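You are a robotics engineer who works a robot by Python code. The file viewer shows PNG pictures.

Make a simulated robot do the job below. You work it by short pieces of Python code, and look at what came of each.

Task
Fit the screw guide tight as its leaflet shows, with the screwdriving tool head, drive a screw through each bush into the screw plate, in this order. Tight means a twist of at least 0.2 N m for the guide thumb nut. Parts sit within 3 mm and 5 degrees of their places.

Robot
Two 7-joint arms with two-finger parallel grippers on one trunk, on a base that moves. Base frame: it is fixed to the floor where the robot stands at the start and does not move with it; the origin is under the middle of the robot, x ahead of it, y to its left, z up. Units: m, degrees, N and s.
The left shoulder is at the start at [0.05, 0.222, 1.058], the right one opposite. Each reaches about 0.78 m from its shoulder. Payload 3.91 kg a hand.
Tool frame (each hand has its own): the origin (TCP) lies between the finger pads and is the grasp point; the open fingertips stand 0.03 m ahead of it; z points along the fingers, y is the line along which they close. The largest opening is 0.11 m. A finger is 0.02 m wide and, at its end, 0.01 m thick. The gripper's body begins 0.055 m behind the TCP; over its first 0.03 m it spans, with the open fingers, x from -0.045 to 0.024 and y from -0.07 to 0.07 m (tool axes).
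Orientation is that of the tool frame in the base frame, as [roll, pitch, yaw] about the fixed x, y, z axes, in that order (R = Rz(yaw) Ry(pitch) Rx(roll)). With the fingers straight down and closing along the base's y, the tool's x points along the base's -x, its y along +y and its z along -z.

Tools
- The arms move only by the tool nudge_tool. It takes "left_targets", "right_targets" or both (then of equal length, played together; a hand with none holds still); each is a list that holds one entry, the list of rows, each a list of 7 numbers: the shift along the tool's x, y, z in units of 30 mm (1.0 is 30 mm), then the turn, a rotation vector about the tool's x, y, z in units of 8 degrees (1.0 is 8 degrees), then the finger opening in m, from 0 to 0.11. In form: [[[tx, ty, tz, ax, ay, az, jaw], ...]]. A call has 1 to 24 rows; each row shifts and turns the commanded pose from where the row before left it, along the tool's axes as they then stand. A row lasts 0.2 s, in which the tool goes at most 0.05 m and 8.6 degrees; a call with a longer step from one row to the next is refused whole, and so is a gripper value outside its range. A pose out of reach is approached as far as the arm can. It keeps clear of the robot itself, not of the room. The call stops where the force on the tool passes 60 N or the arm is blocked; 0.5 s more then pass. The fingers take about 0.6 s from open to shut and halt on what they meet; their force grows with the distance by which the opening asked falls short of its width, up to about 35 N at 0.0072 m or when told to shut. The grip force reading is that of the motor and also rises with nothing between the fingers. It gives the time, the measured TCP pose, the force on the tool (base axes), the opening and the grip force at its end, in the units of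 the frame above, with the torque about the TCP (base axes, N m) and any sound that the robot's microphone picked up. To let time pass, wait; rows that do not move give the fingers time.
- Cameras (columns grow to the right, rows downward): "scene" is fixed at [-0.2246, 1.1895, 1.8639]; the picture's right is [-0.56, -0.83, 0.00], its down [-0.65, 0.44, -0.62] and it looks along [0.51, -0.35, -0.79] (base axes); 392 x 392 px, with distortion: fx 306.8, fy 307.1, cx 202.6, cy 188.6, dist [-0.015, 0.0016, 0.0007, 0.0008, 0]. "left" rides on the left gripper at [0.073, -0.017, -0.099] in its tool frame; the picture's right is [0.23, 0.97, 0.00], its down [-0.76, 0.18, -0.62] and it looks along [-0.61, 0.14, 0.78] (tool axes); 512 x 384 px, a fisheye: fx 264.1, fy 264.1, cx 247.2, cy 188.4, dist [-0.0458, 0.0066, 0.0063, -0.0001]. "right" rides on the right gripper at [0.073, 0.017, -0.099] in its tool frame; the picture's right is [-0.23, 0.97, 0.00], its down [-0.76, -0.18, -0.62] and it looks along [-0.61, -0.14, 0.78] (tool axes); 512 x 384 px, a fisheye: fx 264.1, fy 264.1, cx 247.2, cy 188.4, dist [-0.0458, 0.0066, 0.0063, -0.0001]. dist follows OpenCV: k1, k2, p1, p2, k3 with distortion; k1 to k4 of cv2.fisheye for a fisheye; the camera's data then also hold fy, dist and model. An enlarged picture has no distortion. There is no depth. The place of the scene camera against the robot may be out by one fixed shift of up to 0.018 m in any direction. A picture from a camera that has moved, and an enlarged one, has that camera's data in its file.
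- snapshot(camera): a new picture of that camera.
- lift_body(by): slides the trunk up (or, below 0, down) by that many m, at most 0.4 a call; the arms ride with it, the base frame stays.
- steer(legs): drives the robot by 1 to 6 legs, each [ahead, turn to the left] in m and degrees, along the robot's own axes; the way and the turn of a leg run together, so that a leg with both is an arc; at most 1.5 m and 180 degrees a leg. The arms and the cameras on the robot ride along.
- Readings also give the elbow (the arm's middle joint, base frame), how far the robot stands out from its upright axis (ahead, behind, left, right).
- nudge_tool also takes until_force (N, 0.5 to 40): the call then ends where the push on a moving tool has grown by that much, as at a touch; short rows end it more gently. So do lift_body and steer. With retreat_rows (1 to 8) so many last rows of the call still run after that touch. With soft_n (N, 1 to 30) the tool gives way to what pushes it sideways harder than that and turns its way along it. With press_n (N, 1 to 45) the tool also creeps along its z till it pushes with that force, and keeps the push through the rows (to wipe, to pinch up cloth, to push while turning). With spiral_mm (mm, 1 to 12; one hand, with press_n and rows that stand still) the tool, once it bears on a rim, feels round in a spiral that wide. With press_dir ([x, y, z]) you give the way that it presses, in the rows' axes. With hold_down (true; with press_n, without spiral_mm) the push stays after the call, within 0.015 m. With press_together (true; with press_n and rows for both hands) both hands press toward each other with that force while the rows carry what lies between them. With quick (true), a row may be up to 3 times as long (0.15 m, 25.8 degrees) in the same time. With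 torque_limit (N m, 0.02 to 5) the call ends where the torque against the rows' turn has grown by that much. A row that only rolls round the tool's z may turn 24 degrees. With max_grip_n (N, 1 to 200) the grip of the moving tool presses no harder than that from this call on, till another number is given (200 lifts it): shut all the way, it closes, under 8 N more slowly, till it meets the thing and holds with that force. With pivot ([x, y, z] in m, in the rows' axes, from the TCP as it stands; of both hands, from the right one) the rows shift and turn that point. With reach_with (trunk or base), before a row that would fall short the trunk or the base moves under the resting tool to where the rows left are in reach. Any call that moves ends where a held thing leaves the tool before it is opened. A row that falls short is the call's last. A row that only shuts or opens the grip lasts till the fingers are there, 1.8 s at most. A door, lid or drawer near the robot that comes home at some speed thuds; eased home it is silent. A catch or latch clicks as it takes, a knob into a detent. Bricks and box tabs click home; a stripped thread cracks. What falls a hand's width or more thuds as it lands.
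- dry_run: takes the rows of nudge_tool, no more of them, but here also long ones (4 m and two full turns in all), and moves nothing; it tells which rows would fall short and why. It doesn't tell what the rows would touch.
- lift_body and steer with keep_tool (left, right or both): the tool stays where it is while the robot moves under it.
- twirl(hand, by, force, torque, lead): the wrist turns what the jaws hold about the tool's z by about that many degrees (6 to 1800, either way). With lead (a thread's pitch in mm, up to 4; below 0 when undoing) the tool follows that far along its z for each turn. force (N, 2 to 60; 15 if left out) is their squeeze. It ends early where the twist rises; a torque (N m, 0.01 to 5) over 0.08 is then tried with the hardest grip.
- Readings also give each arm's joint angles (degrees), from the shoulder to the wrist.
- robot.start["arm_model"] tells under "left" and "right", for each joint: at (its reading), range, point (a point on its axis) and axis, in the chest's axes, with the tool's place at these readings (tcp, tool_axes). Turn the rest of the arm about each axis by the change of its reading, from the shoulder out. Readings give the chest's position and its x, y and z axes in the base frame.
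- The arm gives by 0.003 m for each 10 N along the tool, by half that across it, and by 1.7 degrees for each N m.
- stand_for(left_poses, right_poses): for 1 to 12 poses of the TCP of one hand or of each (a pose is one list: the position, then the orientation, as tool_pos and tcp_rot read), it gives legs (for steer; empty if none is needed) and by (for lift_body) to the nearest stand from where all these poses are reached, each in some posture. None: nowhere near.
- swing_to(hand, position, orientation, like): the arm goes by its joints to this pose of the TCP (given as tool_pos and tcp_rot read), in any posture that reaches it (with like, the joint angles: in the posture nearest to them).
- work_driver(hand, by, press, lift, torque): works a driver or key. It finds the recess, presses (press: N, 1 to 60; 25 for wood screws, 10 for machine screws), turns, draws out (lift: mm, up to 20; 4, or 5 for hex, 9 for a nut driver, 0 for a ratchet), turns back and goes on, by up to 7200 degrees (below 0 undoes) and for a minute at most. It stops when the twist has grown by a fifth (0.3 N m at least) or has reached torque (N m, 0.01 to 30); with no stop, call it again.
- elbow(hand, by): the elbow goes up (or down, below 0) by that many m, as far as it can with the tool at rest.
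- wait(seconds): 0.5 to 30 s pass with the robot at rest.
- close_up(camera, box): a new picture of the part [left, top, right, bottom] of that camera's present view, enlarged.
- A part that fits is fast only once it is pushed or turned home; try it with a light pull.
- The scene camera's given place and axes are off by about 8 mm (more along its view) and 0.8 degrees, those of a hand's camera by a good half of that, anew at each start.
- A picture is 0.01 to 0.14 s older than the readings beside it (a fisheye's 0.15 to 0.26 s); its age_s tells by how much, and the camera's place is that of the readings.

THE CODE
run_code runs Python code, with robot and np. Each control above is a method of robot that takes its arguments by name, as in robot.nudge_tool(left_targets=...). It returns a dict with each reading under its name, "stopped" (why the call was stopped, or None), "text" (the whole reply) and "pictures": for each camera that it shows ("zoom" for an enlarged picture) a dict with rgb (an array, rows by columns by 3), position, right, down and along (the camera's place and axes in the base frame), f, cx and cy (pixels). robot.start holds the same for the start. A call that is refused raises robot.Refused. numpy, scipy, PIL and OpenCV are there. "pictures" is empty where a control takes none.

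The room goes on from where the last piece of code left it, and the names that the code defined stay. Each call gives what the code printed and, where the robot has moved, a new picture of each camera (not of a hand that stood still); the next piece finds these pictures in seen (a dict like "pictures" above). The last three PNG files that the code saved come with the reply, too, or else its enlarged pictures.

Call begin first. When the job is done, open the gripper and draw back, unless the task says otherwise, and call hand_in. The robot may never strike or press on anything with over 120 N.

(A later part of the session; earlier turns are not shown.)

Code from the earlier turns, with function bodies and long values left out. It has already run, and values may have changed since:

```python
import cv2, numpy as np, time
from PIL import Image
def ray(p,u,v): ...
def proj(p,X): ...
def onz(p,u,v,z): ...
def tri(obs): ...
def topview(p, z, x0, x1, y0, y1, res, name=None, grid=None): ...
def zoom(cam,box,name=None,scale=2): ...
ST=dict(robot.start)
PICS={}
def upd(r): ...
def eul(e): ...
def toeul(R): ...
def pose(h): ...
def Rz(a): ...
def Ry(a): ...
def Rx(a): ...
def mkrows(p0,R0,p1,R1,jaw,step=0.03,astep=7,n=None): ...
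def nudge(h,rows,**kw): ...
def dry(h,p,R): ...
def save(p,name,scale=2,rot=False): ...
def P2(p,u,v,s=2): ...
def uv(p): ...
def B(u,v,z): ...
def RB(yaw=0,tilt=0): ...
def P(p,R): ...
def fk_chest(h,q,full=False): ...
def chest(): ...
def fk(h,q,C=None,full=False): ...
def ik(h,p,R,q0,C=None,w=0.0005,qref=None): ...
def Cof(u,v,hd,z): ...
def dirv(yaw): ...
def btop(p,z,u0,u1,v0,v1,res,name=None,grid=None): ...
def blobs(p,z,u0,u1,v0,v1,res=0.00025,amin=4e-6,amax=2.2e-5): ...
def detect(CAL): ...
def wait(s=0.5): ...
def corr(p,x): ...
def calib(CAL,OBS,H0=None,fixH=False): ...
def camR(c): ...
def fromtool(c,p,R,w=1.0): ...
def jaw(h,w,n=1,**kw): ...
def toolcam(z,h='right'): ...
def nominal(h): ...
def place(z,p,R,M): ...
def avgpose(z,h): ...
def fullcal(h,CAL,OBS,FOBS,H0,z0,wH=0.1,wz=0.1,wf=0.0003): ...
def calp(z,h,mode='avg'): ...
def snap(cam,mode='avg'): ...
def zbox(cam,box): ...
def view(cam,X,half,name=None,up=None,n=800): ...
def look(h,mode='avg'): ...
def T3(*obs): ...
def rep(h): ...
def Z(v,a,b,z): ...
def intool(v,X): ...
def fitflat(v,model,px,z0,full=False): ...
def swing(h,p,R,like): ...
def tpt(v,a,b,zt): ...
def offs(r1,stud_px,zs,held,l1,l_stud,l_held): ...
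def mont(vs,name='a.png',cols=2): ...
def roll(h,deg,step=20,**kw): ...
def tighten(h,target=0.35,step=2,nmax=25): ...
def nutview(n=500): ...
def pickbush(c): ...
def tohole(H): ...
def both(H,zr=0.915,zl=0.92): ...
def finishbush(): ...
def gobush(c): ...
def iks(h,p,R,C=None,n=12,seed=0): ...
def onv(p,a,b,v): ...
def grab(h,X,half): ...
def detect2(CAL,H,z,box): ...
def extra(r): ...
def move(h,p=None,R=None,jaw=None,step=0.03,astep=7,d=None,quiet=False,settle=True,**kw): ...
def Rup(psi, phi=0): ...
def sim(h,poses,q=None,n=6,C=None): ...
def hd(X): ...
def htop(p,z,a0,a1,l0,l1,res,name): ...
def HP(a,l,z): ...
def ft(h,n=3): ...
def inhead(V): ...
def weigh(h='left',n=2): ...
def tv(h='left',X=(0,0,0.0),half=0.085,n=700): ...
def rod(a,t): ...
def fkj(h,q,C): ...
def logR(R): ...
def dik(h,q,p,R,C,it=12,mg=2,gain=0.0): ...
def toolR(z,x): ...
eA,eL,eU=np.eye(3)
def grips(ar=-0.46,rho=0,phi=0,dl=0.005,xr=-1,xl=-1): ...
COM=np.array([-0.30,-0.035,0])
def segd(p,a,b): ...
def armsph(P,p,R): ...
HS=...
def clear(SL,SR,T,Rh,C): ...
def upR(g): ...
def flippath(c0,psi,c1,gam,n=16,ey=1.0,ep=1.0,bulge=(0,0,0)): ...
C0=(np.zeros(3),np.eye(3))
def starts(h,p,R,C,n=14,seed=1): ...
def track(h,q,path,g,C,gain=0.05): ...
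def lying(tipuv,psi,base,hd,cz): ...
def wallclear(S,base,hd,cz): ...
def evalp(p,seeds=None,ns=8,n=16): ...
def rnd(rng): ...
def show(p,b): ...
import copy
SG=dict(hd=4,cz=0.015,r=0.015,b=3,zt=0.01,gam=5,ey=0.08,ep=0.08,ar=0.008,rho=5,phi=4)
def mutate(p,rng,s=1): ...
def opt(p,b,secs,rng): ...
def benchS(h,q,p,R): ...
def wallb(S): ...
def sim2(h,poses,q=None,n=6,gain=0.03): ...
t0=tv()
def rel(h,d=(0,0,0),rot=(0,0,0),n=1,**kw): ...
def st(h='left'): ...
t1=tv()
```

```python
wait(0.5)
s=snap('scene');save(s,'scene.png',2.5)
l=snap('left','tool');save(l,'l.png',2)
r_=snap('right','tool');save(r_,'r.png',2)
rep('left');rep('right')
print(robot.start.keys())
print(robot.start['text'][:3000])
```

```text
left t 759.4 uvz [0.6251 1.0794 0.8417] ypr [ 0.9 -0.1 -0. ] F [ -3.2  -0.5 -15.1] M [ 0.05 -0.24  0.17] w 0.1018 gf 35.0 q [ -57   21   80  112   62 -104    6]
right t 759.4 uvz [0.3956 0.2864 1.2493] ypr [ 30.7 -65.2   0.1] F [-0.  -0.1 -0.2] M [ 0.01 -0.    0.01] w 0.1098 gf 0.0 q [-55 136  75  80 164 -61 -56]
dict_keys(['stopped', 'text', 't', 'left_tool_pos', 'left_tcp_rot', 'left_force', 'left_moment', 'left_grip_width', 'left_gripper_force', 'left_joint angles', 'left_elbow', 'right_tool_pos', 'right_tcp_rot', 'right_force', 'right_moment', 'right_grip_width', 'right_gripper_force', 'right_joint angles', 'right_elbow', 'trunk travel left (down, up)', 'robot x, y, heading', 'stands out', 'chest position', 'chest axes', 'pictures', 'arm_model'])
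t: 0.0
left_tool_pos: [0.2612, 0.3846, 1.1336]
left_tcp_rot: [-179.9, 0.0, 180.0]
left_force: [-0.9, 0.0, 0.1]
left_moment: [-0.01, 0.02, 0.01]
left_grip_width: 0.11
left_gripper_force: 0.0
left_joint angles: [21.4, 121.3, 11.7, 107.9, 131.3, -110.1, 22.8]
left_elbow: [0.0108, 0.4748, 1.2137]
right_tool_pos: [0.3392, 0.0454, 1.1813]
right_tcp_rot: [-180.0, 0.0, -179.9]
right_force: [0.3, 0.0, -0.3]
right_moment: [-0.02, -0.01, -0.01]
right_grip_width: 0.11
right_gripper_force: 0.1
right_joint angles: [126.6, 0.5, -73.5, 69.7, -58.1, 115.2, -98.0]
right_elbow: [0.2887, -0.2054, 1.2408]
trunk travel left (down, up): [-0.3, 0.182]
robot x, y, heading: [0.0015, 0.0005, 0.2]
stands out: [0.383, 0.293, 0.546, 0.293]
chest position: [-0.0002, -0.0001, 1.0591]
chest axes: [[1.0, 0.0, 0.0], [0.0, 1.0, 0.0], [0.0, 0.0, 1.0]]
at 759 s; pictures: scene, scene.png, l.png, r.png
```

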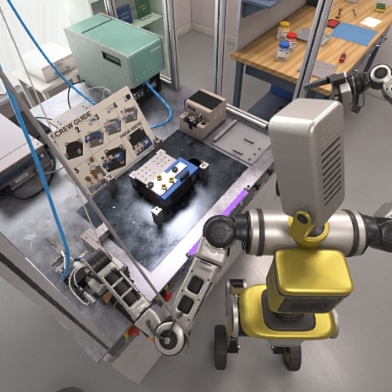

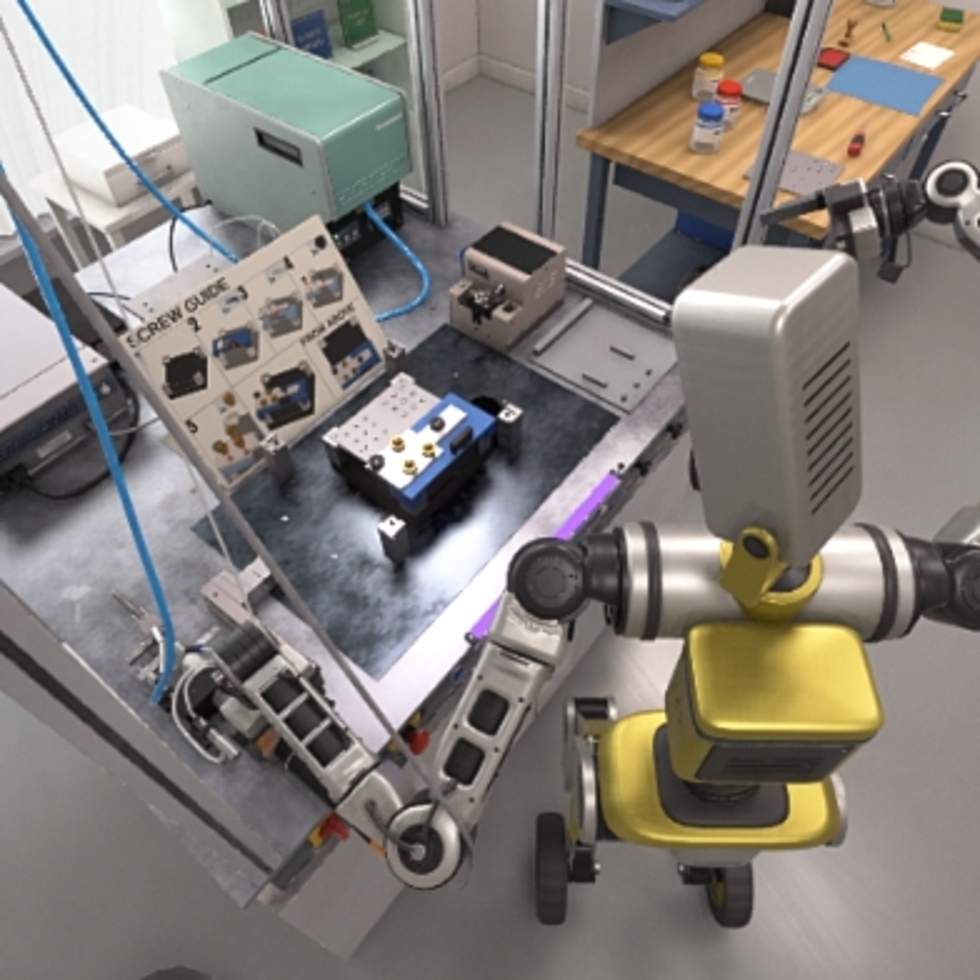

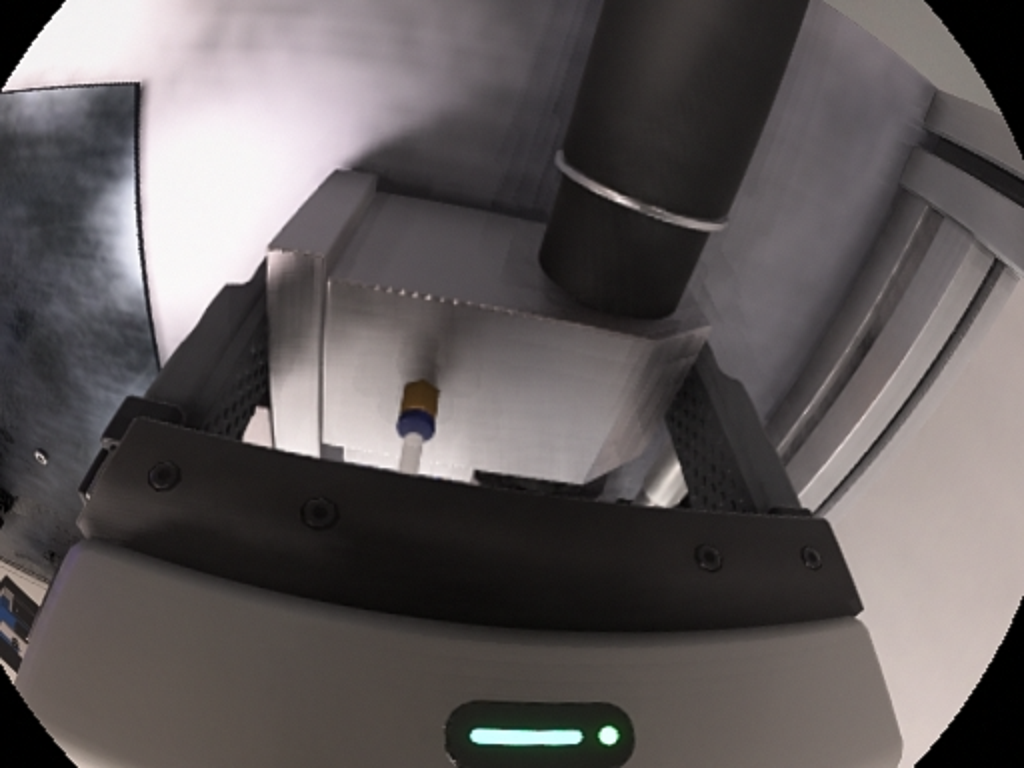

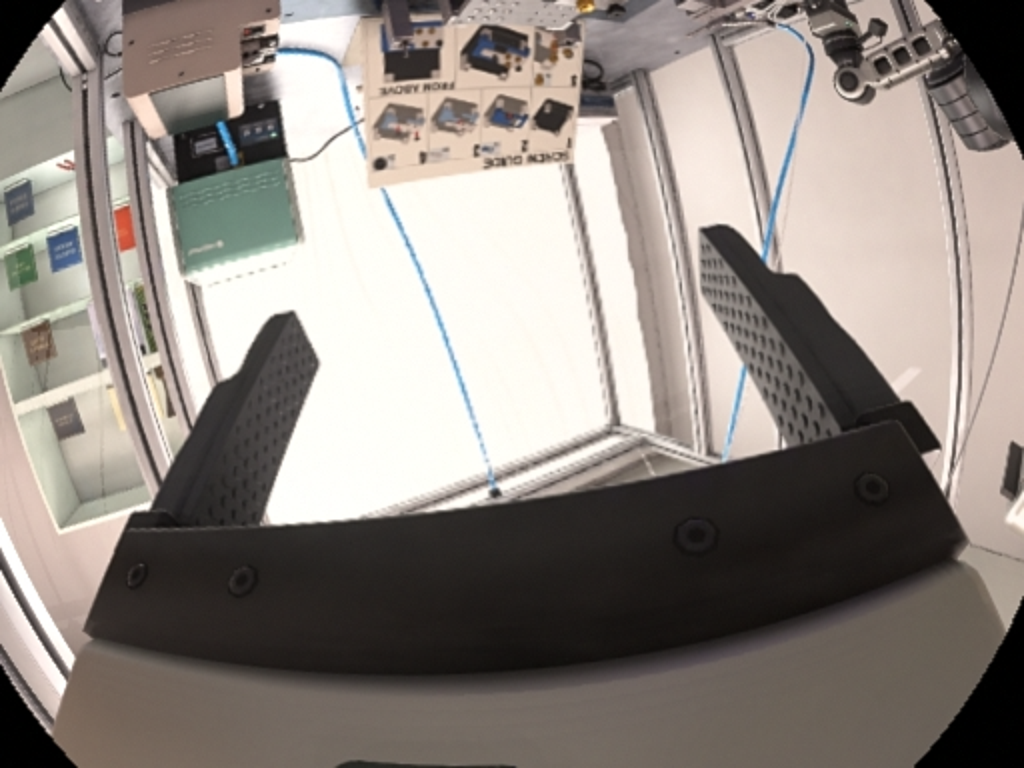

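```python
p,R=pose('right')
print(uv(p),uv(R[:,2]),uv(R[:,0]))
R1=Rz(35)@R
print(dry('right',p+B(0.12,0.08,0.05),R1))
```

```text
[0.3956 0.2864 1.2493] [ 0.7797  0.465  -0.4195] [-0.3607 -0.2141 -0.9078]
right hand would fall short: row 2, 3, 4, 5 (row 2: joint 2, 5 at its end (1 is at the shoulder); short by 0.016 m and 4.0 degrees; the last pose is in reach with the trunk moved by 0.05 m; with reach_with the robot looks for a place from which the rows are in reach)
at 759 s; pictures: scene
```

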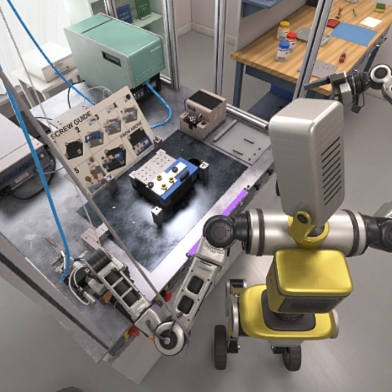

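```python
snap('right','tool');snap('scene')
vr=view('right',B(0.5,1.1,1.35),0.5,'vr.png',up=np.array([0,0,1.]),n=900)
vs_=view('scene',B(0.4,1.1,1.1),0.4,'vs.png',n=900)
```

```text
at 759 s; pictures: vr.png, vs.png
```

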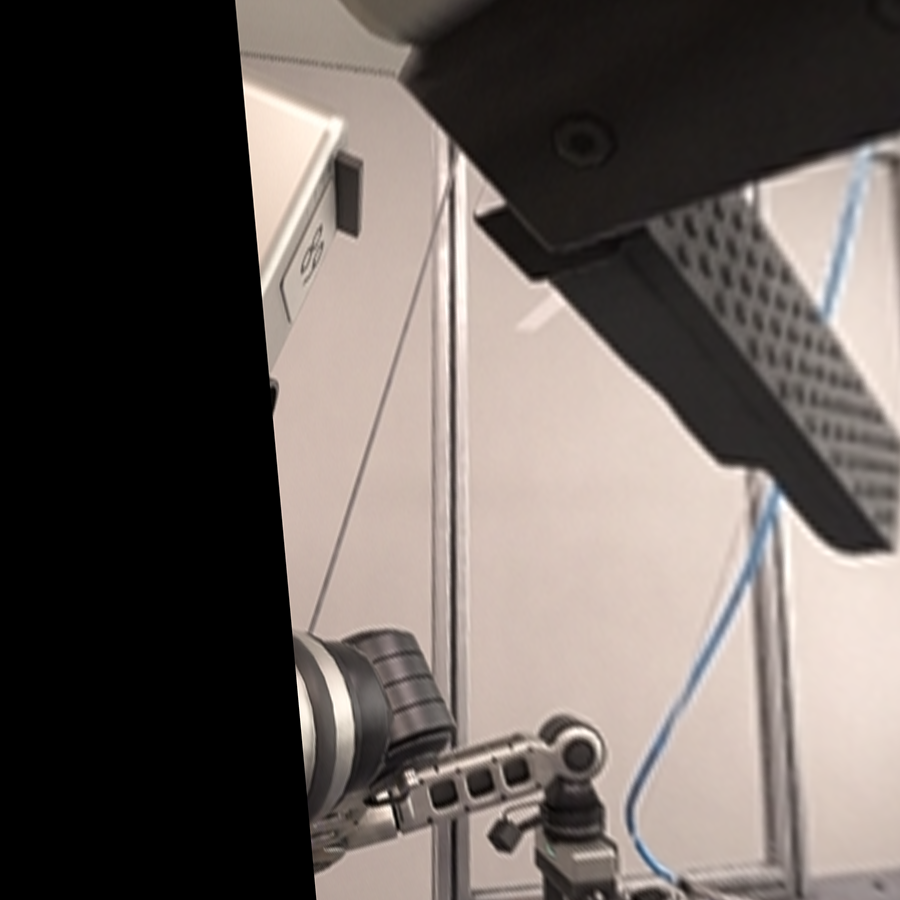

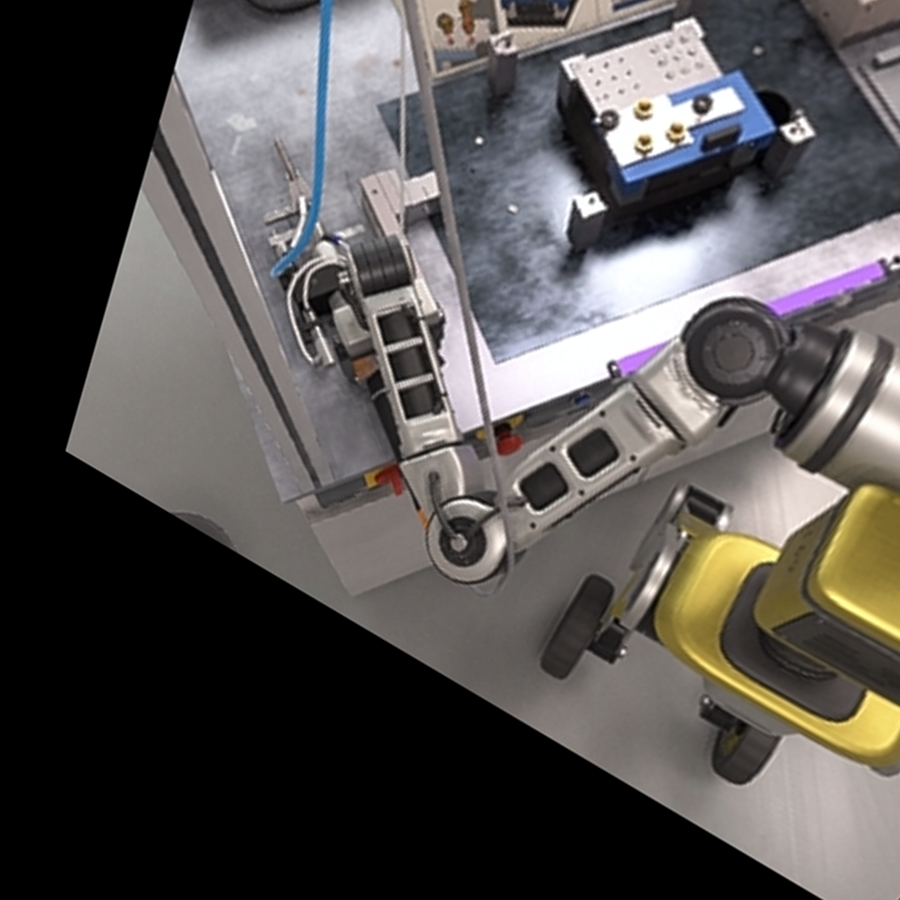

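```python
def plane(v,a,b):
    o=np.array(v['position']);d1=ray(v,*a) if False else None
    f=lambda q:(np.array(v['along'])+np.array(v['right'])*(q[0]-v['cx'])/v['f']+np.array(v['down'])*(q[1]-v['cy'])/v['f'])
    n=np.cross(f(a),f(b));n/=np.linalg.norm(n);return n,n@o
n1,c1_=plane(vr,(313,630),(455,180));n2,c2_=plane(vs_,(505,515),(410,0))
for z in (0.95,1.0,1.1,1.2,1.4,1.6,1.84):
    X=np.linalg.solve(np.array([n1,n2,[0,0,1]]),[c1_,c2_,z]);print(uv(X))
print(uv(ST['left_elbow']))
vs2=view('scene',B(0.3,1.08,0.92),0.16,'vs2.png',n=900)
```

```text
[0.2905 1.071  0.95  ]
[0.3056 1.0727 1.    ]
[0.3356 1.0762 1.1   ]
[0.3656 1.0797 1.2   ]
[0.4257 1.0867 1.4   ]
[0.4857 1.0936 1.6   ]
[0.5578 1.1019 1.84  ]
[0.3393 1.0887 0.9708]
at 759 s; pictures: vs2.png
```

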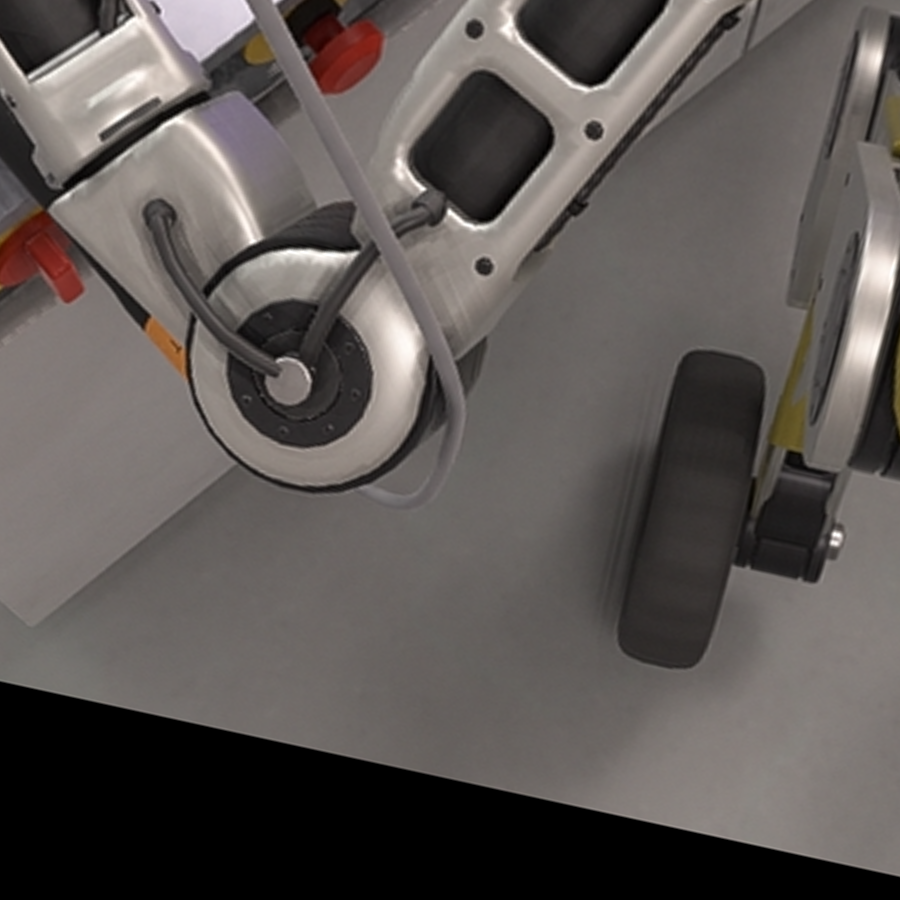

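```python
for nm in ['h0','h1','h2','h3','h4','h5','k1','k2','k3','k4','k5','k6','t1','t2','s2']:
    o=globals()[nm]
    print(nm,type(o), (o['rgb'].shape, uv(o['position'])) if isinstance(o,dict) and 'rgb' in o else None)
ims=[globals()[nm] for nm in ['h1','h2','h3','h4','h5','k1','k2','k3','k4'] if isinstance(globals()[nm],dict)]
big=np.zeros((1800,1800,3),np.uint8)
for i,o in enumerate(ims):
    big[(i//3)*600:(i//3+1)*600,(i%3)*600:(i%3+1)*600]=cv2.resize(o['rgb'],(600,600),interpolation=cv2.INTER_AREA)
Image.fromarray(big).save('big.png')
```

```text
h0 <class 'dict'> ((900, 900, 3), array([0.2626, 0.9022, 1.2771]))
h1 <class 'dict'> ((1100, 1100, 3), array([0.7281, 0.7885, 1.1213]))
h2 <class 'dict'> ((900, 900, 3), array([0.7281, 0.7885, 1.1213]))
h3 <class 'dict'> ((700, 700, 3), array([0.1582, 1.2001, 1.8639]))
h4 <class 'dict'> ((800, 800, 3), array([0.7281, 0.7885, 1.1213]))
h5 <class 'dict'> ((700, 700, 3), array([0.1582, 1.2001, 1.8639]))
k1 <class 'dict'> ((1000, 1000, 3), array([0.7461, 0.9204, 1.1465]))
k2 <class 'dict'> ((1000, 1000, 3), array([0.8042, 1.0259, 1.0995]))
k3 <class 'dict'> ((900, 900, 3), array([0.75  , 1.0896, 0.9982]))
k4 <class 'dict'> ((700, 700, 3), array([0.7513, 1.0872, 0.934 ]))
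k5 <class 'dict'> ((700, 700, 3), array([0.7535, 1.0857, 0.9441]))
k6 <class 'dict'> ((800, 800, 3), array([0.7691, 1.0622, 1.0579]))
t1 <class 'dict'> ((700, 700, 3), array([0.4958, 1.0622, 0.9443]))
t2 <class 'dict'> ((700, 700, 3), array([0.7458, 1.0884, 0.9382]))
s2 <class 'dict'> ((800, 800, 3), array([0.1582, 1.2001, 1.8639]))
at 759 s; pictures: big.png
```

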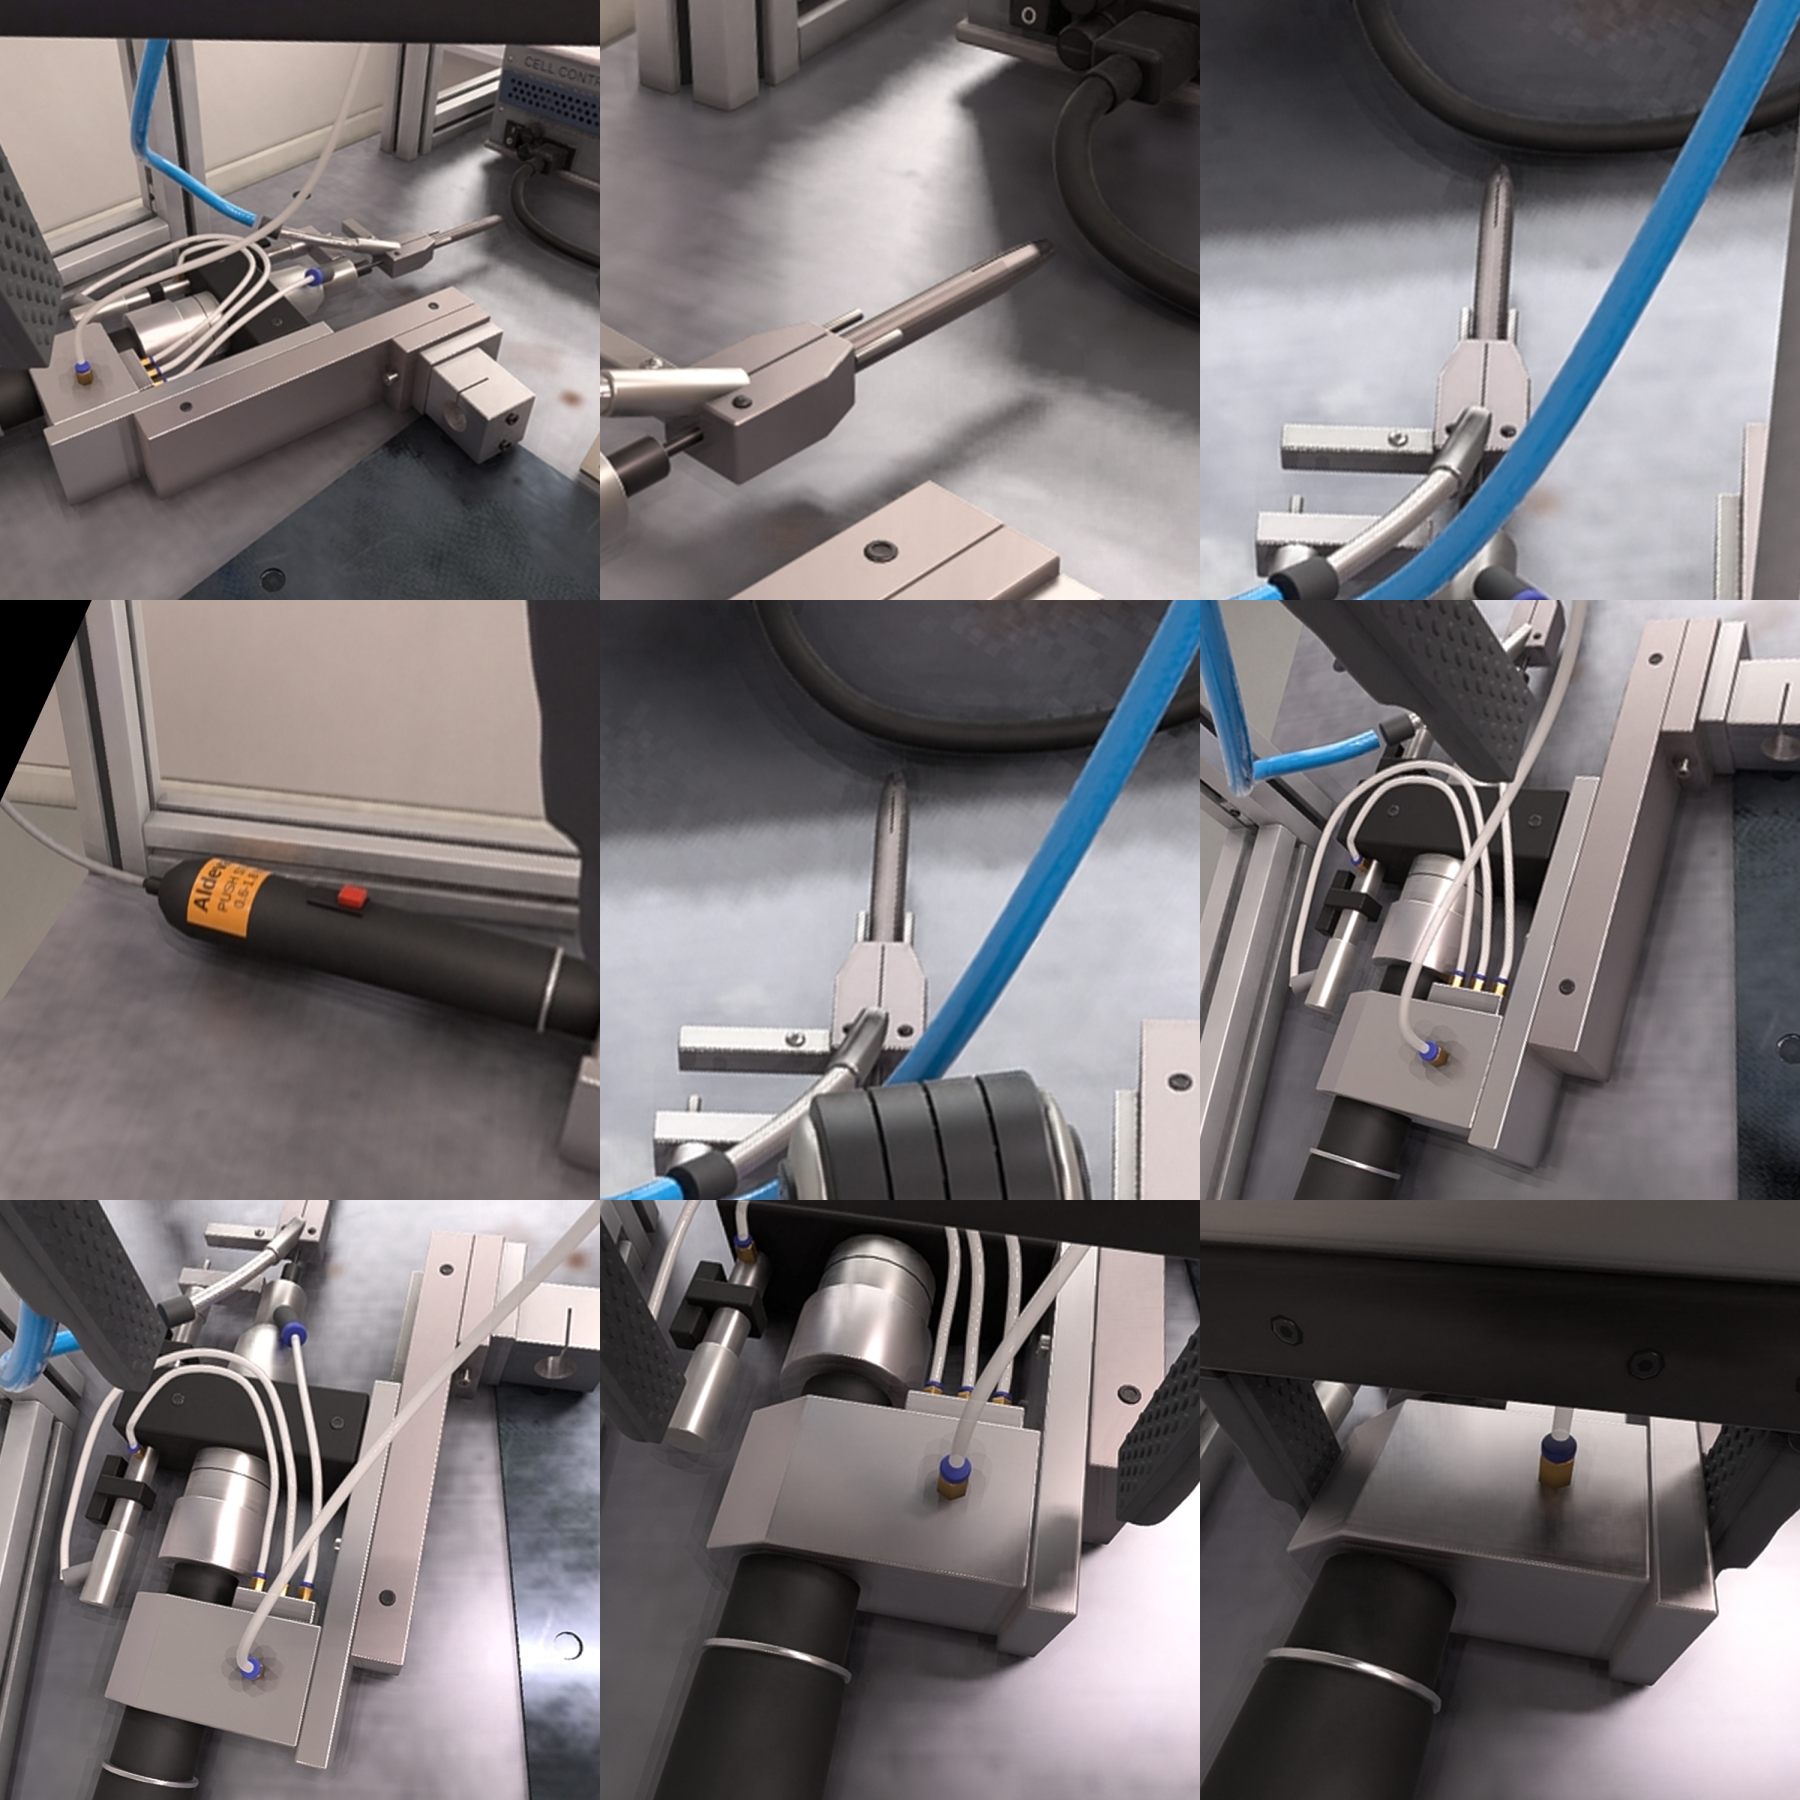

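```python
ANCH=np.array([0.558,1.102,1.84])
def grips2(p):
    g=grips(p['ar'],p['rho'],p['phi'],p['dl'],p['xr'],p['xl'])
    z=-eU*np.cos(np.radians(p['phr']))+eA*np.sin(np.radians(p['phr']))
    c=np.array([-0.135,-0.097,0.0]) if p['af']==0 else np.array([-0.2105,-0.077,0.0])
    g['right']=(c-z*0.010,toolR(z,p['xr']*eA));return g
def sd_(X,a,b):
    t=np.clip((X-a)@(b-a)/((b-a)@(b-a)),0,1);return np.linalg.norm(X-a-t[:,None]*(b-a),axis=1)
def cableclear(S,p):
    X=S[0]@Rz(p['hd']).T+[*p['base'],p['cz']]
    e=Rz(p['psi'])@eA;rear=np.array([*p['tip'],0.8255])-0.69*e
    return (sd_(X,rear,ANCH)-S[1]).min()
def fingerclear(p,g):
    T=np.array([*p['tip'],0.8255]);Rh=Rz(p['psi']);o=T+Rh@g[0];R=Rh@g[1]
    X=np.array([o+R@[x,y,z] for x in(-.01,.01) for y in(-.04,.04) for z in(0.03,0.0)])
    return np.where(X[:,0]<0.505,np.hypot(0.505-X[:,0],np.maximum(0,X[:,2]-0.8)),X[:,2]-0.8).min()
def mkpath(p,n=16):
    c0,ps=lying(p['tip'],p['psi'],p['base'],p['hd'],p['cz'])
    c1=np.array([p['r']*np.cos(np.radians(p['b'])),p['r']*np.sin(np.radians(p['b'])),p['zt']])+upR(p['gam'])@COM
    path=flippath(c0,ps,c1,p['gam'],n,p['ey'],p['ep'],p['bul'])
    return path
def evalq(p,seeds=None,ns=8,n=14):
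    path=mkpath(p,n);T,Rh=path[-1];path+=[(T+[0,0,-0.03],Rh)]
    g=grips2(p);TR={}
    for h in('left','right'):
        p0=path[0][0]+path[0][1]@g[h][0];R0=path[0][1]@g[h][1]
        qs=starts(h,p0,R0,C0,ns,np.random.randint(1e6)) if seeds is None else [dik(h,seeds[h],p0,R0,C0,it=30,mg=8)[0]]
        TR[h]=[t for t in(track(h,q,path,g[h],C0) for q in qs) if t]
        if not TR[h]: return None
    best=None
    zmin=min((HS[:,:3]@Rh.T+T)[:,2].min() for T,Rh in path[:-1])+1.24
    for a in TR['left']:
        for b in TR['right']:
            cl=np.array([clear(a['S'][i],b['S'][i],*path[i],C0) for i in range(len(path))]).min(0)
            w=min(wallclear(x['S'][0],p['base'],p['hd'],p['cz']) for x in(a,b))
            cb=cableclear(a['S'][0],p);fc=fingerclear(p,g['left'])
            terms=np.array([a['mg']/20,b['mg']/20,(45-max(a['jump'],b['jump']))/20,cl[0]/0.05,cl[1]/0.04,cl[2]/0.08,w/0.04,(cb+0.02)/0.04,fc/0.004,(zmin-0.90)/0.04])
            sc_=terms.min()+0.02*np.minimum(terms,2).mean()
            if best is None or sc_>best[0]: best=(sc_,a,b,cl,w,path,terms)
    return best
LIM2={'hd':(10,75),'cz':(0.93,1.10),'r':(0.615,0.70),'b':(-30,25),'zt':(-0.29,-0.15),'gam':(-210,-80),'ey':(0.5,1.8),'ep':(0.6,1.8),'ar':(-0.47,-0.425),'rho':(-50,80),'phi':(-10,25),'phr':(-8,8),'psi':(-18,2)}
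SG2=dict(SG,phr=3,psi=3)
def mut2(p,rng,s=1):
    q=copy.deepcopy(p)
    for k in SG2:
        if rng.random()<0.4: q[k]=q[k]+s*SG2[k]*rng.normal()
        q[k]=float(np.clip(q[k],*LIM2[k]))
    tu=float(np.clip(p['tip'][0]+s*0.006*rng.normal(),0.91,1.02))
    q['tip']=(tu,1.09+0.30*np.sin(np.radians(q['psi'])))
    q['base']=(float(np.clip(p['base'][0]+s*0.008*rng.normal(),0.08,0.165)),float(np.clip(p['base'][1]+s*0.015*rng.normal(),0.6,0.98)))
    q['bul']=tuple(np.clip(np.array(p['bul'])+s*0.01*rng.normal(size=3),-0.1,0.1));return q
def opt2(p,b,secs,rng):
    t0=time.time();cur=b[0]
    while time.time()-t0<secs:
        q=mut2(p,rng,rng.choice([0.3,0.7,1.5]));sd={'left':b[1]['Q'][0]+rng.normal(size=7)*4,'right':b[2]['Q'][0]+rng.normal(size=7)*4}
        c=evalq(q,sd)
        if c and c[0]>cur: p,b,cur=q,c,c[0]
    return p,b
def rnd2(rng):
    u=rng.uniform;p=rnd(rng);p.update(tip=(u(0.91,0.97),1.09),psi=u(-18,0),base=(0.165,u(0.65,0.95)),hd=u(20,70),cz=u(0.98,1.1),r=u(0.615,0.66),zt=u(-0.29,-0.2),gam=u(-190,-100),phr=0,af=0,rho=u(-20,60))
    return mut2(p,rng,0.01)
rng=np.random.default_rng(5);RES2=[];t0=time.time();k=0
while time.time()-t0<50:
    p=rnd2(rng);b=evalq(p,None,5);k+=1
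    if b: RES2.append((p,b))
RES2.sort(key=lambda x:-x[1][0]);print(k,len(RES2))
for p,b in RES2[:6]: show(p,b);print('   ',b[6].round(2))
import os;print(os.cpu_count())
```

```text
546 34
score 0.27 {'tip': [0.936, 1.07], 'psi': -3.764, 'base': [0.165, 0.708], 'hd': 58.344, 'cz': 1.068, 'r': 0.627, 'b': 8.227, 'zt': -0.228, 'gam': -153.448, 'ey': 1.084, 'ep': 0.797, 'bul': [0.005, -0.038, 0.044], 'ar': -0.463, 'rho': 46.027, 'phi': 24.205, 'dl': 0.008, 'xr': 1, 'xl': -1, 'phr': 0.0, 'af': 0} 
   mg 7 6 jump 15 37 cl [0.119 0.08  0.032] wall 0.010 
   L [ 28.  -8. -49.  98. -20. -86. -25.] [  96.   11.  -32.   72.   40.  -87. -162.] R [  66.   38.  -44.   52.   56. -101. -115.] [ 37. -15. -47.  77. -34. -35.  48.]
    [0.34 0.28 0.41 2.38 1.99 0.4  0.25 2.23 3.53 1.74]
score 0.25 {'tip': [0.925, 1.058], 'psi': -6.149, 'base': [0.165, 0.9], 'hd': 36.694, 'cz': 0.984, 'r': 0.642, 'b': 3.394, 'zt': -0.269, 'gam': -133.191, 'ey': 0.943, 'ep': 0.873, 'bul': [0.01, -0.038, 0.002], 'ar': -0.463, 'rho': 32.669, 'phi': 13.92, 'dl': 0.008, 'xr': 1, 'xl': -1, 'phr': 0.0, 'af': 0} 
   mg 5 14 jump 22 39 cl [0.15  0.053 0.071] wall 0.031 
   L [ 104.    2.  -99.  115.   74. -101.   64.] [ 130.    4. -111.   67.   58.  -72.  -97.] R [  88.   45.  -79.   72.   86.  -99. -111.] [ 39.   9. -50.  86.  20. -16.  15.]
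    [0.23 0.69 0.29 3.   1.32 0.88 0.77 0.79 6.77 1.49]
score 0.07 {'tip': [0.937, 1.059], 'psi': -5.858, 'base': [0.165, 0.774], 'hd': 49.176, 'cz': 1.048, 'r': 0.621, 'b': 7.538, 'zt': -0.286, 'gam': -142.898, 'ey': 1.524, 'ep': 1.524, 'bul': [-0.004, 0.012, 0.008], 'ar': -0.47, 'rho': 30.73, 'phi': 23.451, 'dl': 0.008, 'xr': -1, 'xl': -1, 'phr': 0.0, 'af': 0} 
   mg 25 11 jump 17 23 cl [0.223 0.104 0.135] wall 0.034 
   L [ 108.    8. -120.  111.   56.  -66.   55.] [ 137.   16. -114.   79.   73.  -64. -105.] R [ 109.   35. -136.   60.  -58.   70. -113.] [  92.   -5. -130.   81.  -23.  -56.  -41.]
    [1.26 0.57 1.1  4.45 2.6  1.69 0.85 0.04 5.18 1.47]
score 0.02 {'tip': [0.932, 1.079], 'psi': -2.169, 'base': [0.165, 0.724], 'hd': 50.401, 'cz': 1.092, 'r': 0.627, 'b': -0.486, 'zt': -0.28, 'gam': -127.706, 'ey': 0.899, 'ep': 1.011, 'bul': [0.01, 0.001, 0.032], 'ar': -0.442, 'rho': 50.947, 'phi': 13.283, 'dl': 0.008, 'xr': -1, 'xl': -1, 'phr': 0.065, 'af': 0} 
   mg 8 18 jump 13 17 cl [0.169 0.053 0.111] wall -0.000 
   L [  42.   -1.  -66.   91.  -15. -103.   -1.] [ 100.    6.  -69.   77.   24.  -82. -117.] R [  77.   28.  -72.   40. -107.   89. -118.] [  38.   21.  -52.   93. -126.   12.  -11.]
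    [ 0.41  0.92  1.39  3.38  1.33  1.39 -0.    1.21  0.28  1.26]
score 0.01 {'tip': [0.923, 1.083], 'psi': -1.247, 'base': [0.165, 0.657], 'hd': 59.734, 'cz': 1.038, 'r': 0.636, 'b': 1.586, 'zt': -0.261, 'gam': -148.475, 'ey': 0.71, 'ep': 1.177, 'bul': [0.022, -0.01, 0.035], 'ar': -0.435, 'rho': 43.464, 'phi': 13.796, 'dl': 0.008, 'xr': -1, 'xl': 1, 'phr': -0.016, 'af': 0} 
   mg 8 4 jump 17 21 cl [ 0.11   0.092 -0.   ] wall 0.009 
   L [ 43. -15. -46.  81. -17. -96. 157.] [ 88.   8. -47.  81.  23. -76.  39.] R [ 80.  31. -62.  36.  66. -96.  63.] [ 22. -18. -23.  87.   8. -25. 166.]
    [ 0.39  0.18  1.18  2.19  2.31 -0.01  0.23  2.94  0.5   2.23]
score 0.00 {'tip': [0.934, 1.018], 'psi': -13.921, 'base': [0.165, 0.847], 'hd': 65.358, 'cz': 0.991, 'r': 0.652, 'b': -8.911, 'zt': -0.243, 'gam': -144.404, 'ey': 0.746, 'ep': 0.94, 'bul': [-0.005, 0.047, 0.003], 'ar': -0.47, 'rho': 56.151, 'phi': 18.607, 'dl': 0.008, 'xr': -1, 'xl': -1, 'phr': 0.0, 'af': 0} 
   mg 9 3 jump 16 13 cl [0.137 0.076 0.065] wall -0.001 
   L [ 85. -14. -99. 102.  28. -99.  26.] [ 121.   -5.  -87.   46.   69.  -52. -137.] R [  0.  89.   7.  95.  89. -98.  85.] [ 24.   5. -21. 100.  36. -32. 162.]
    [ 0.46  0.14  1.43  2.74  1.89  0.82 -0.02  0.89  3.17  1.98]
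2
at 759 s; pictures: none, as the robot has not moved
```

```python
OPT2=[]
for p,b in RES2[:10]:
    OPT2.append(opt2(p,b,10,rng))
OPT2.sort(key=lambda x:-x[1][0])
for p,b in OPT2: show(p,b);print('   ',b[6].round(2))
```

```text
score 1.12 {'tip': [0.91, 1.009], 'psi': -15.576, 'base': [0.14, 0.714], 'hd': 45.405, 'cz': 1.061, 'r': 0.616, 'b': 9.492, 'zt': -0.281, 'gam': -117.03, 'ey': 1.472, 'ep': 1.716, 'bul': [-0.01, 0.037, -0.018], 'ar': -0.47, 'rho': 31.555, 'phi': 20.25, 'dl': 0.008, 'xr': -1, 'xl': -1, 'phr': 2.76, 'af': 0} 
   mg 25 28 jump 12 16 cl [0.212 0.108 0.135] wall 0.044 
   L [  95.   27. -111.  105.   50.  -63.   26.] [ 134.    5. -114.   68.   67.  -87.  -94.] R [  98.   26. -119.   49.  -70.   75.  -99.] [  74.   17. -101.   86.  -68.  -16.  -34.]
    [1.25 1.4  1.44 4.23 2.69 1.69 1.09 1.21 9.36 1.28]
score 1.08 {'tip': [0.91, 1.013], 'psi': -14.888, 'base': [0.124, 0.749], 'hd': 45.9, 'cz': 1.049, 'r': 0.644, 'b': 13.552, 'zt': -0.236, 'gam': -114.09, 'ey': 1.084, 'ep': 1.247, 'bul': [-0.017, -0.008, 0.005], 'ar': -0.47, 'rho': 38.852, 'phi': 15.733, 'dl': 0.008, 'xr': 1, 'xl': 1, 'phr': -5.331, 'af': 0} 
   mg 22 25 jump 12 12 cl [0.222 0.106 0.16 ] wall 0.042 
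   L [  88.   18. -103.  104. -137.   82.   28.] [ 133.   14. -109.   69. -121.   82. -102.] R [  93.   33. -105.   45.  -73.   84.   72.] [ 52.   4. -64.  75. -59.   8. 108.]
    [1.11 1.27 1.64 4.44 2.64 2.   1.05 1.07 9.78 2.15]
score 0.91 {'tip': [0.91, 1.064], 'psi': -5.016, 'base': [0.143, 0.884], 'hd': 31.12, 'cz': 1.02, 'r': 0.661, 'b': 6.67, 'zt': -0.264, 'gam': -142.137, 'ey': 0.773, 'ep': 1.26, 'bul': [-0.04, -0.048, 0.003], 'ar': -0.465, 'rho': 29.262, 'phi': 9.892, 'dl': 0.008, 'xr': 1, 'xl': -1, 'phr': -0.756, 'af': 0} 
   mg 19 19 jump 22 27 cl [0.171 0.103 0.097] wall 0.039 
   L [ 103.    8. -105.  116.   76.  -96.   68.] [ 130.   13. -112.   74.   52.  -63.  -97.] R [  89.   30.  -87.   56.   89.  -92. -118.] [ 42.  -4. -51.  74. -19. -19.  47.]
    [ 0.94  0.96  0.88  3.42  2.58  1.21  0.98  0.92 11.63  1.8 ]
score 0.89 {'tip': [0.914, 1.003], 'psi': -16.915, 'base': [0.151, 0.808], 'hd': 58.299, 'cz': 1.009, 'r': 0.655, 'b': -0.736, 'zt': -0.285, 'gam': -167.971, 'ey': 1.57, 'ep': 0.927, 'bul': [-0.057, 0.014, -0.007], 'ar': -0.465, 'rho': 32.95, 'phi': 25.0, 'dl': 0.008, 'xr': 1, 'xl': -1, 'phr': 7.952, 'af': 0} 
   mg 18 20 jump 14 28 cl [0.25  0.1   0.134] wall 0.039 
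   L [ 104.    5. -109.  105.   56.  -62.   32.] [ 122.   12.  -97.   62.   80.  -50. -139.] R [ 84.  73. -80.  94.  81. -95. -84.] [ 52.  -1. -66.  72. -27. -51.  74.]
    [0.92 0.98 0.86 5.01 2.5  1.68 0.96 1.02 6.41 0.9 ]
score 0.77 {'tip': [0.911, 1.016], 'psi': -14.182, 'base': [0.145, 0.665], 'hd': 57.771, 'cz': 1.063, 'r': 0.615, 'b': 2.591, 'zt': -0.283, 'gam': -109.106, 'ey': 0.503, 'ep': 0.739, 'bul': [0.027, 0.049, 0.066], 'ar': -0.469, 'rho': 47.433, 'phi': 11.209, 'dl': 0.008, 'xr': -1, 'xl': 1, 'phr': 2.137, 'af': 0} 
   mg 15 21 jump 20 12 cl [0.134 0.11  0.118] wall 0.030 
   L [ 43.  -1. -50.  88.  -7. -87. 153.] [ 102.   -2.  -67.   67.   11. -100.   66.] R [ 76.  40. -70.  55.  73. -93.  85.] [ 37.  19. -43.  87. 103. -34. 118.]
    [0.75 1.04 1.25 2.67 2.75 1.47 0.74 3.61 9.58 1.64]
score 0.72 {'tip': [0.921, 1.048], 'psi': -8.112, 'base': [0.157, 0.641], 'hd': 57.378, 'cz': 1.097, 'r': 0.619, 'b': 13.226, 'zt': -0.29, 'gam': -120.414, 'ey': 0.965, 'ep': 1.184, 'bul': [0.04, 0.01, 0.066], 'ar': -0.441, 'rho': 33.975, 'phi': 5.887, 'dl': 0.008, 'xr': -1, 'xl': -1, 'phr': 7.343, 'af': 0} 
   mg 14 16 jump 11 21 cl [0.139 0.109 0.138] wall 0.028 
   L [ 55.  -5. -58.  68.  11. -91. -14.] [ 102.   22.  -79.   93.   16. -100. -104.] R [  81.   30.  -86.   41. -102.   82. -103.] [  48.    5.  -65.   82. -148.   17.   14.]
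    [0.7  0.79 1.22 2.77 2.72 1.73 0.69 2.9  2.7  1.7 ]
score 0.37 {'tip': [0.936, 1.07], 'psi': -3.752, 'base': [0.126, 0.752], 'hd': 65.161, 'cz': 1.067, 'r': 0.63, 'b': 13.544, 'zt': -0.22, 'gam': -147.554, 'ey': 0.909, 'ep': 0.937, 'bul': [0.007, -0.048, 0.055], 'ar': -0.463, 'rho': 42.491, 'phi': 22.472, 'dl': 0.008, 'xr': 1, 'xl': -1, 'phr': 3.845, 'af': 0} 
   mg 10 7 jump 15 25 cl [0.157 0.071 0.086] wall 0.014 
   L [ 53. -13. -76.  82.   5. -89.   2.] [ 107.   28.  -57.   78.   55.  -79. -146.] R [  56.   57.  -39.   64.   61.  -99. -115.] [ 48. -15. -58.  72. -24. -40.  54.]
    [0.5  0.35 1.02 3.14 1.79 1.08 0.36 1.62 3.54 2.46]
score 0.32 {'tip': [0.913, 1.014], 'psi': -14.594, 'base': [0.164, 0.86], 'hd': 62.064, 'cz': 0.991, 'r': 0.656, 'b': -8.436, 'zt': -0.243, 'gam': -145.252, 'ey': 0.571, 'ep': 0.966, 'bul': [-0.021, 0.024, 0.009], 'ar': -0.47, 'rho': 52.649, 'phi': 13.449, 'dl': 0.008, 'xr': -1, 'xl': -1, 'phr': 0.323, 'af': 0} 
   mg 9 6 jump 22 21 cl [0.14  0.078 0.056] wall 0.013 
   L [  87.  -12.  -98.  105.   36. -106.   30.] [ 121.   -4.  -92.   50.   62.  -49. -126.] R [-11.  96.  12. 100.  96. -90.  88.] [ 23.  -2. -16.  98.  36. -35. 154.]
    [0.47 0.3  1.14 2.81 1.96 0.7  0.33 0.3  8.61 2.17]
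score 0.21 {'tip': [0.917, 1.016], 'psi': -14.322, 'base': [0.162, 0.671], 'hd': 50.717, 'cz': 1.065, 'r': 0.633, 'b': 12.571, 'zt': -0.249, 'gam': -107.271, 'ey': 1.125, 'ep': 0.861, 'bul': [-0.042, 0.055, 0.026], 'ar': -0.462, 'rho': 22.639, 'phi': 9.403, 'dl': 0.008, 'xr': 1, 'xl': -1, 'phr': -0.107, 'af': 0} 
   mg 4 25 jump 19 8 cl [0.237 0.069 0.122] wall 0.032 
   L [ 59.  14. -58.  86.  36. -95. -13.] [ 128.   -3. -117.   51.   56.  -98.  -94.] R [  98.   26. -122.   46.  115.  -75. -101.] [ 58.  12. -71.  77. 135. -14. -77.]
    [0.18 1.25 1.3  4.74 1.73 1.53 0.81 1.76 6.3  1.45]
score 0.15 {'tip': [0.911, 1.052], 'psi': -7.286, 'base': [0.155, 0.738], 'hd': 48.156, 'cz': 1.067, 'r': 0.632, 'b': -16.052, 'zt': -0.242, 'gam': -146.572, 'ey': 1.252, 'ep': 1.363, 'bul': [0.012, 0.041, 0.029], 'ar': -0.441, 'rho': 47.831, 'phi': 2.111, 'dl': 0.008, 'xr': -1, 'xl': -1, 'phr': 2.62, 'af': 0} 
   mg 3 3 jump 10 14 cl [0.144 0.091 0.033] wall 0.005 
   L [  30.  -15.  -45.   91.  -37. -106.  -25.] [ 100.  -17.  -63.   57.   10.  -64. -120.] R [  68.   31.  -52.   57.   57. -100.   73.] [ 17.  14. -14. 112.  40. -38. 164.]
    [0.13 0.14 1.55 2.87 2.28 0.41 0.14 2.87 5.59 2.46]
at 759 s; pictures: none, as the robot has not moved
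```

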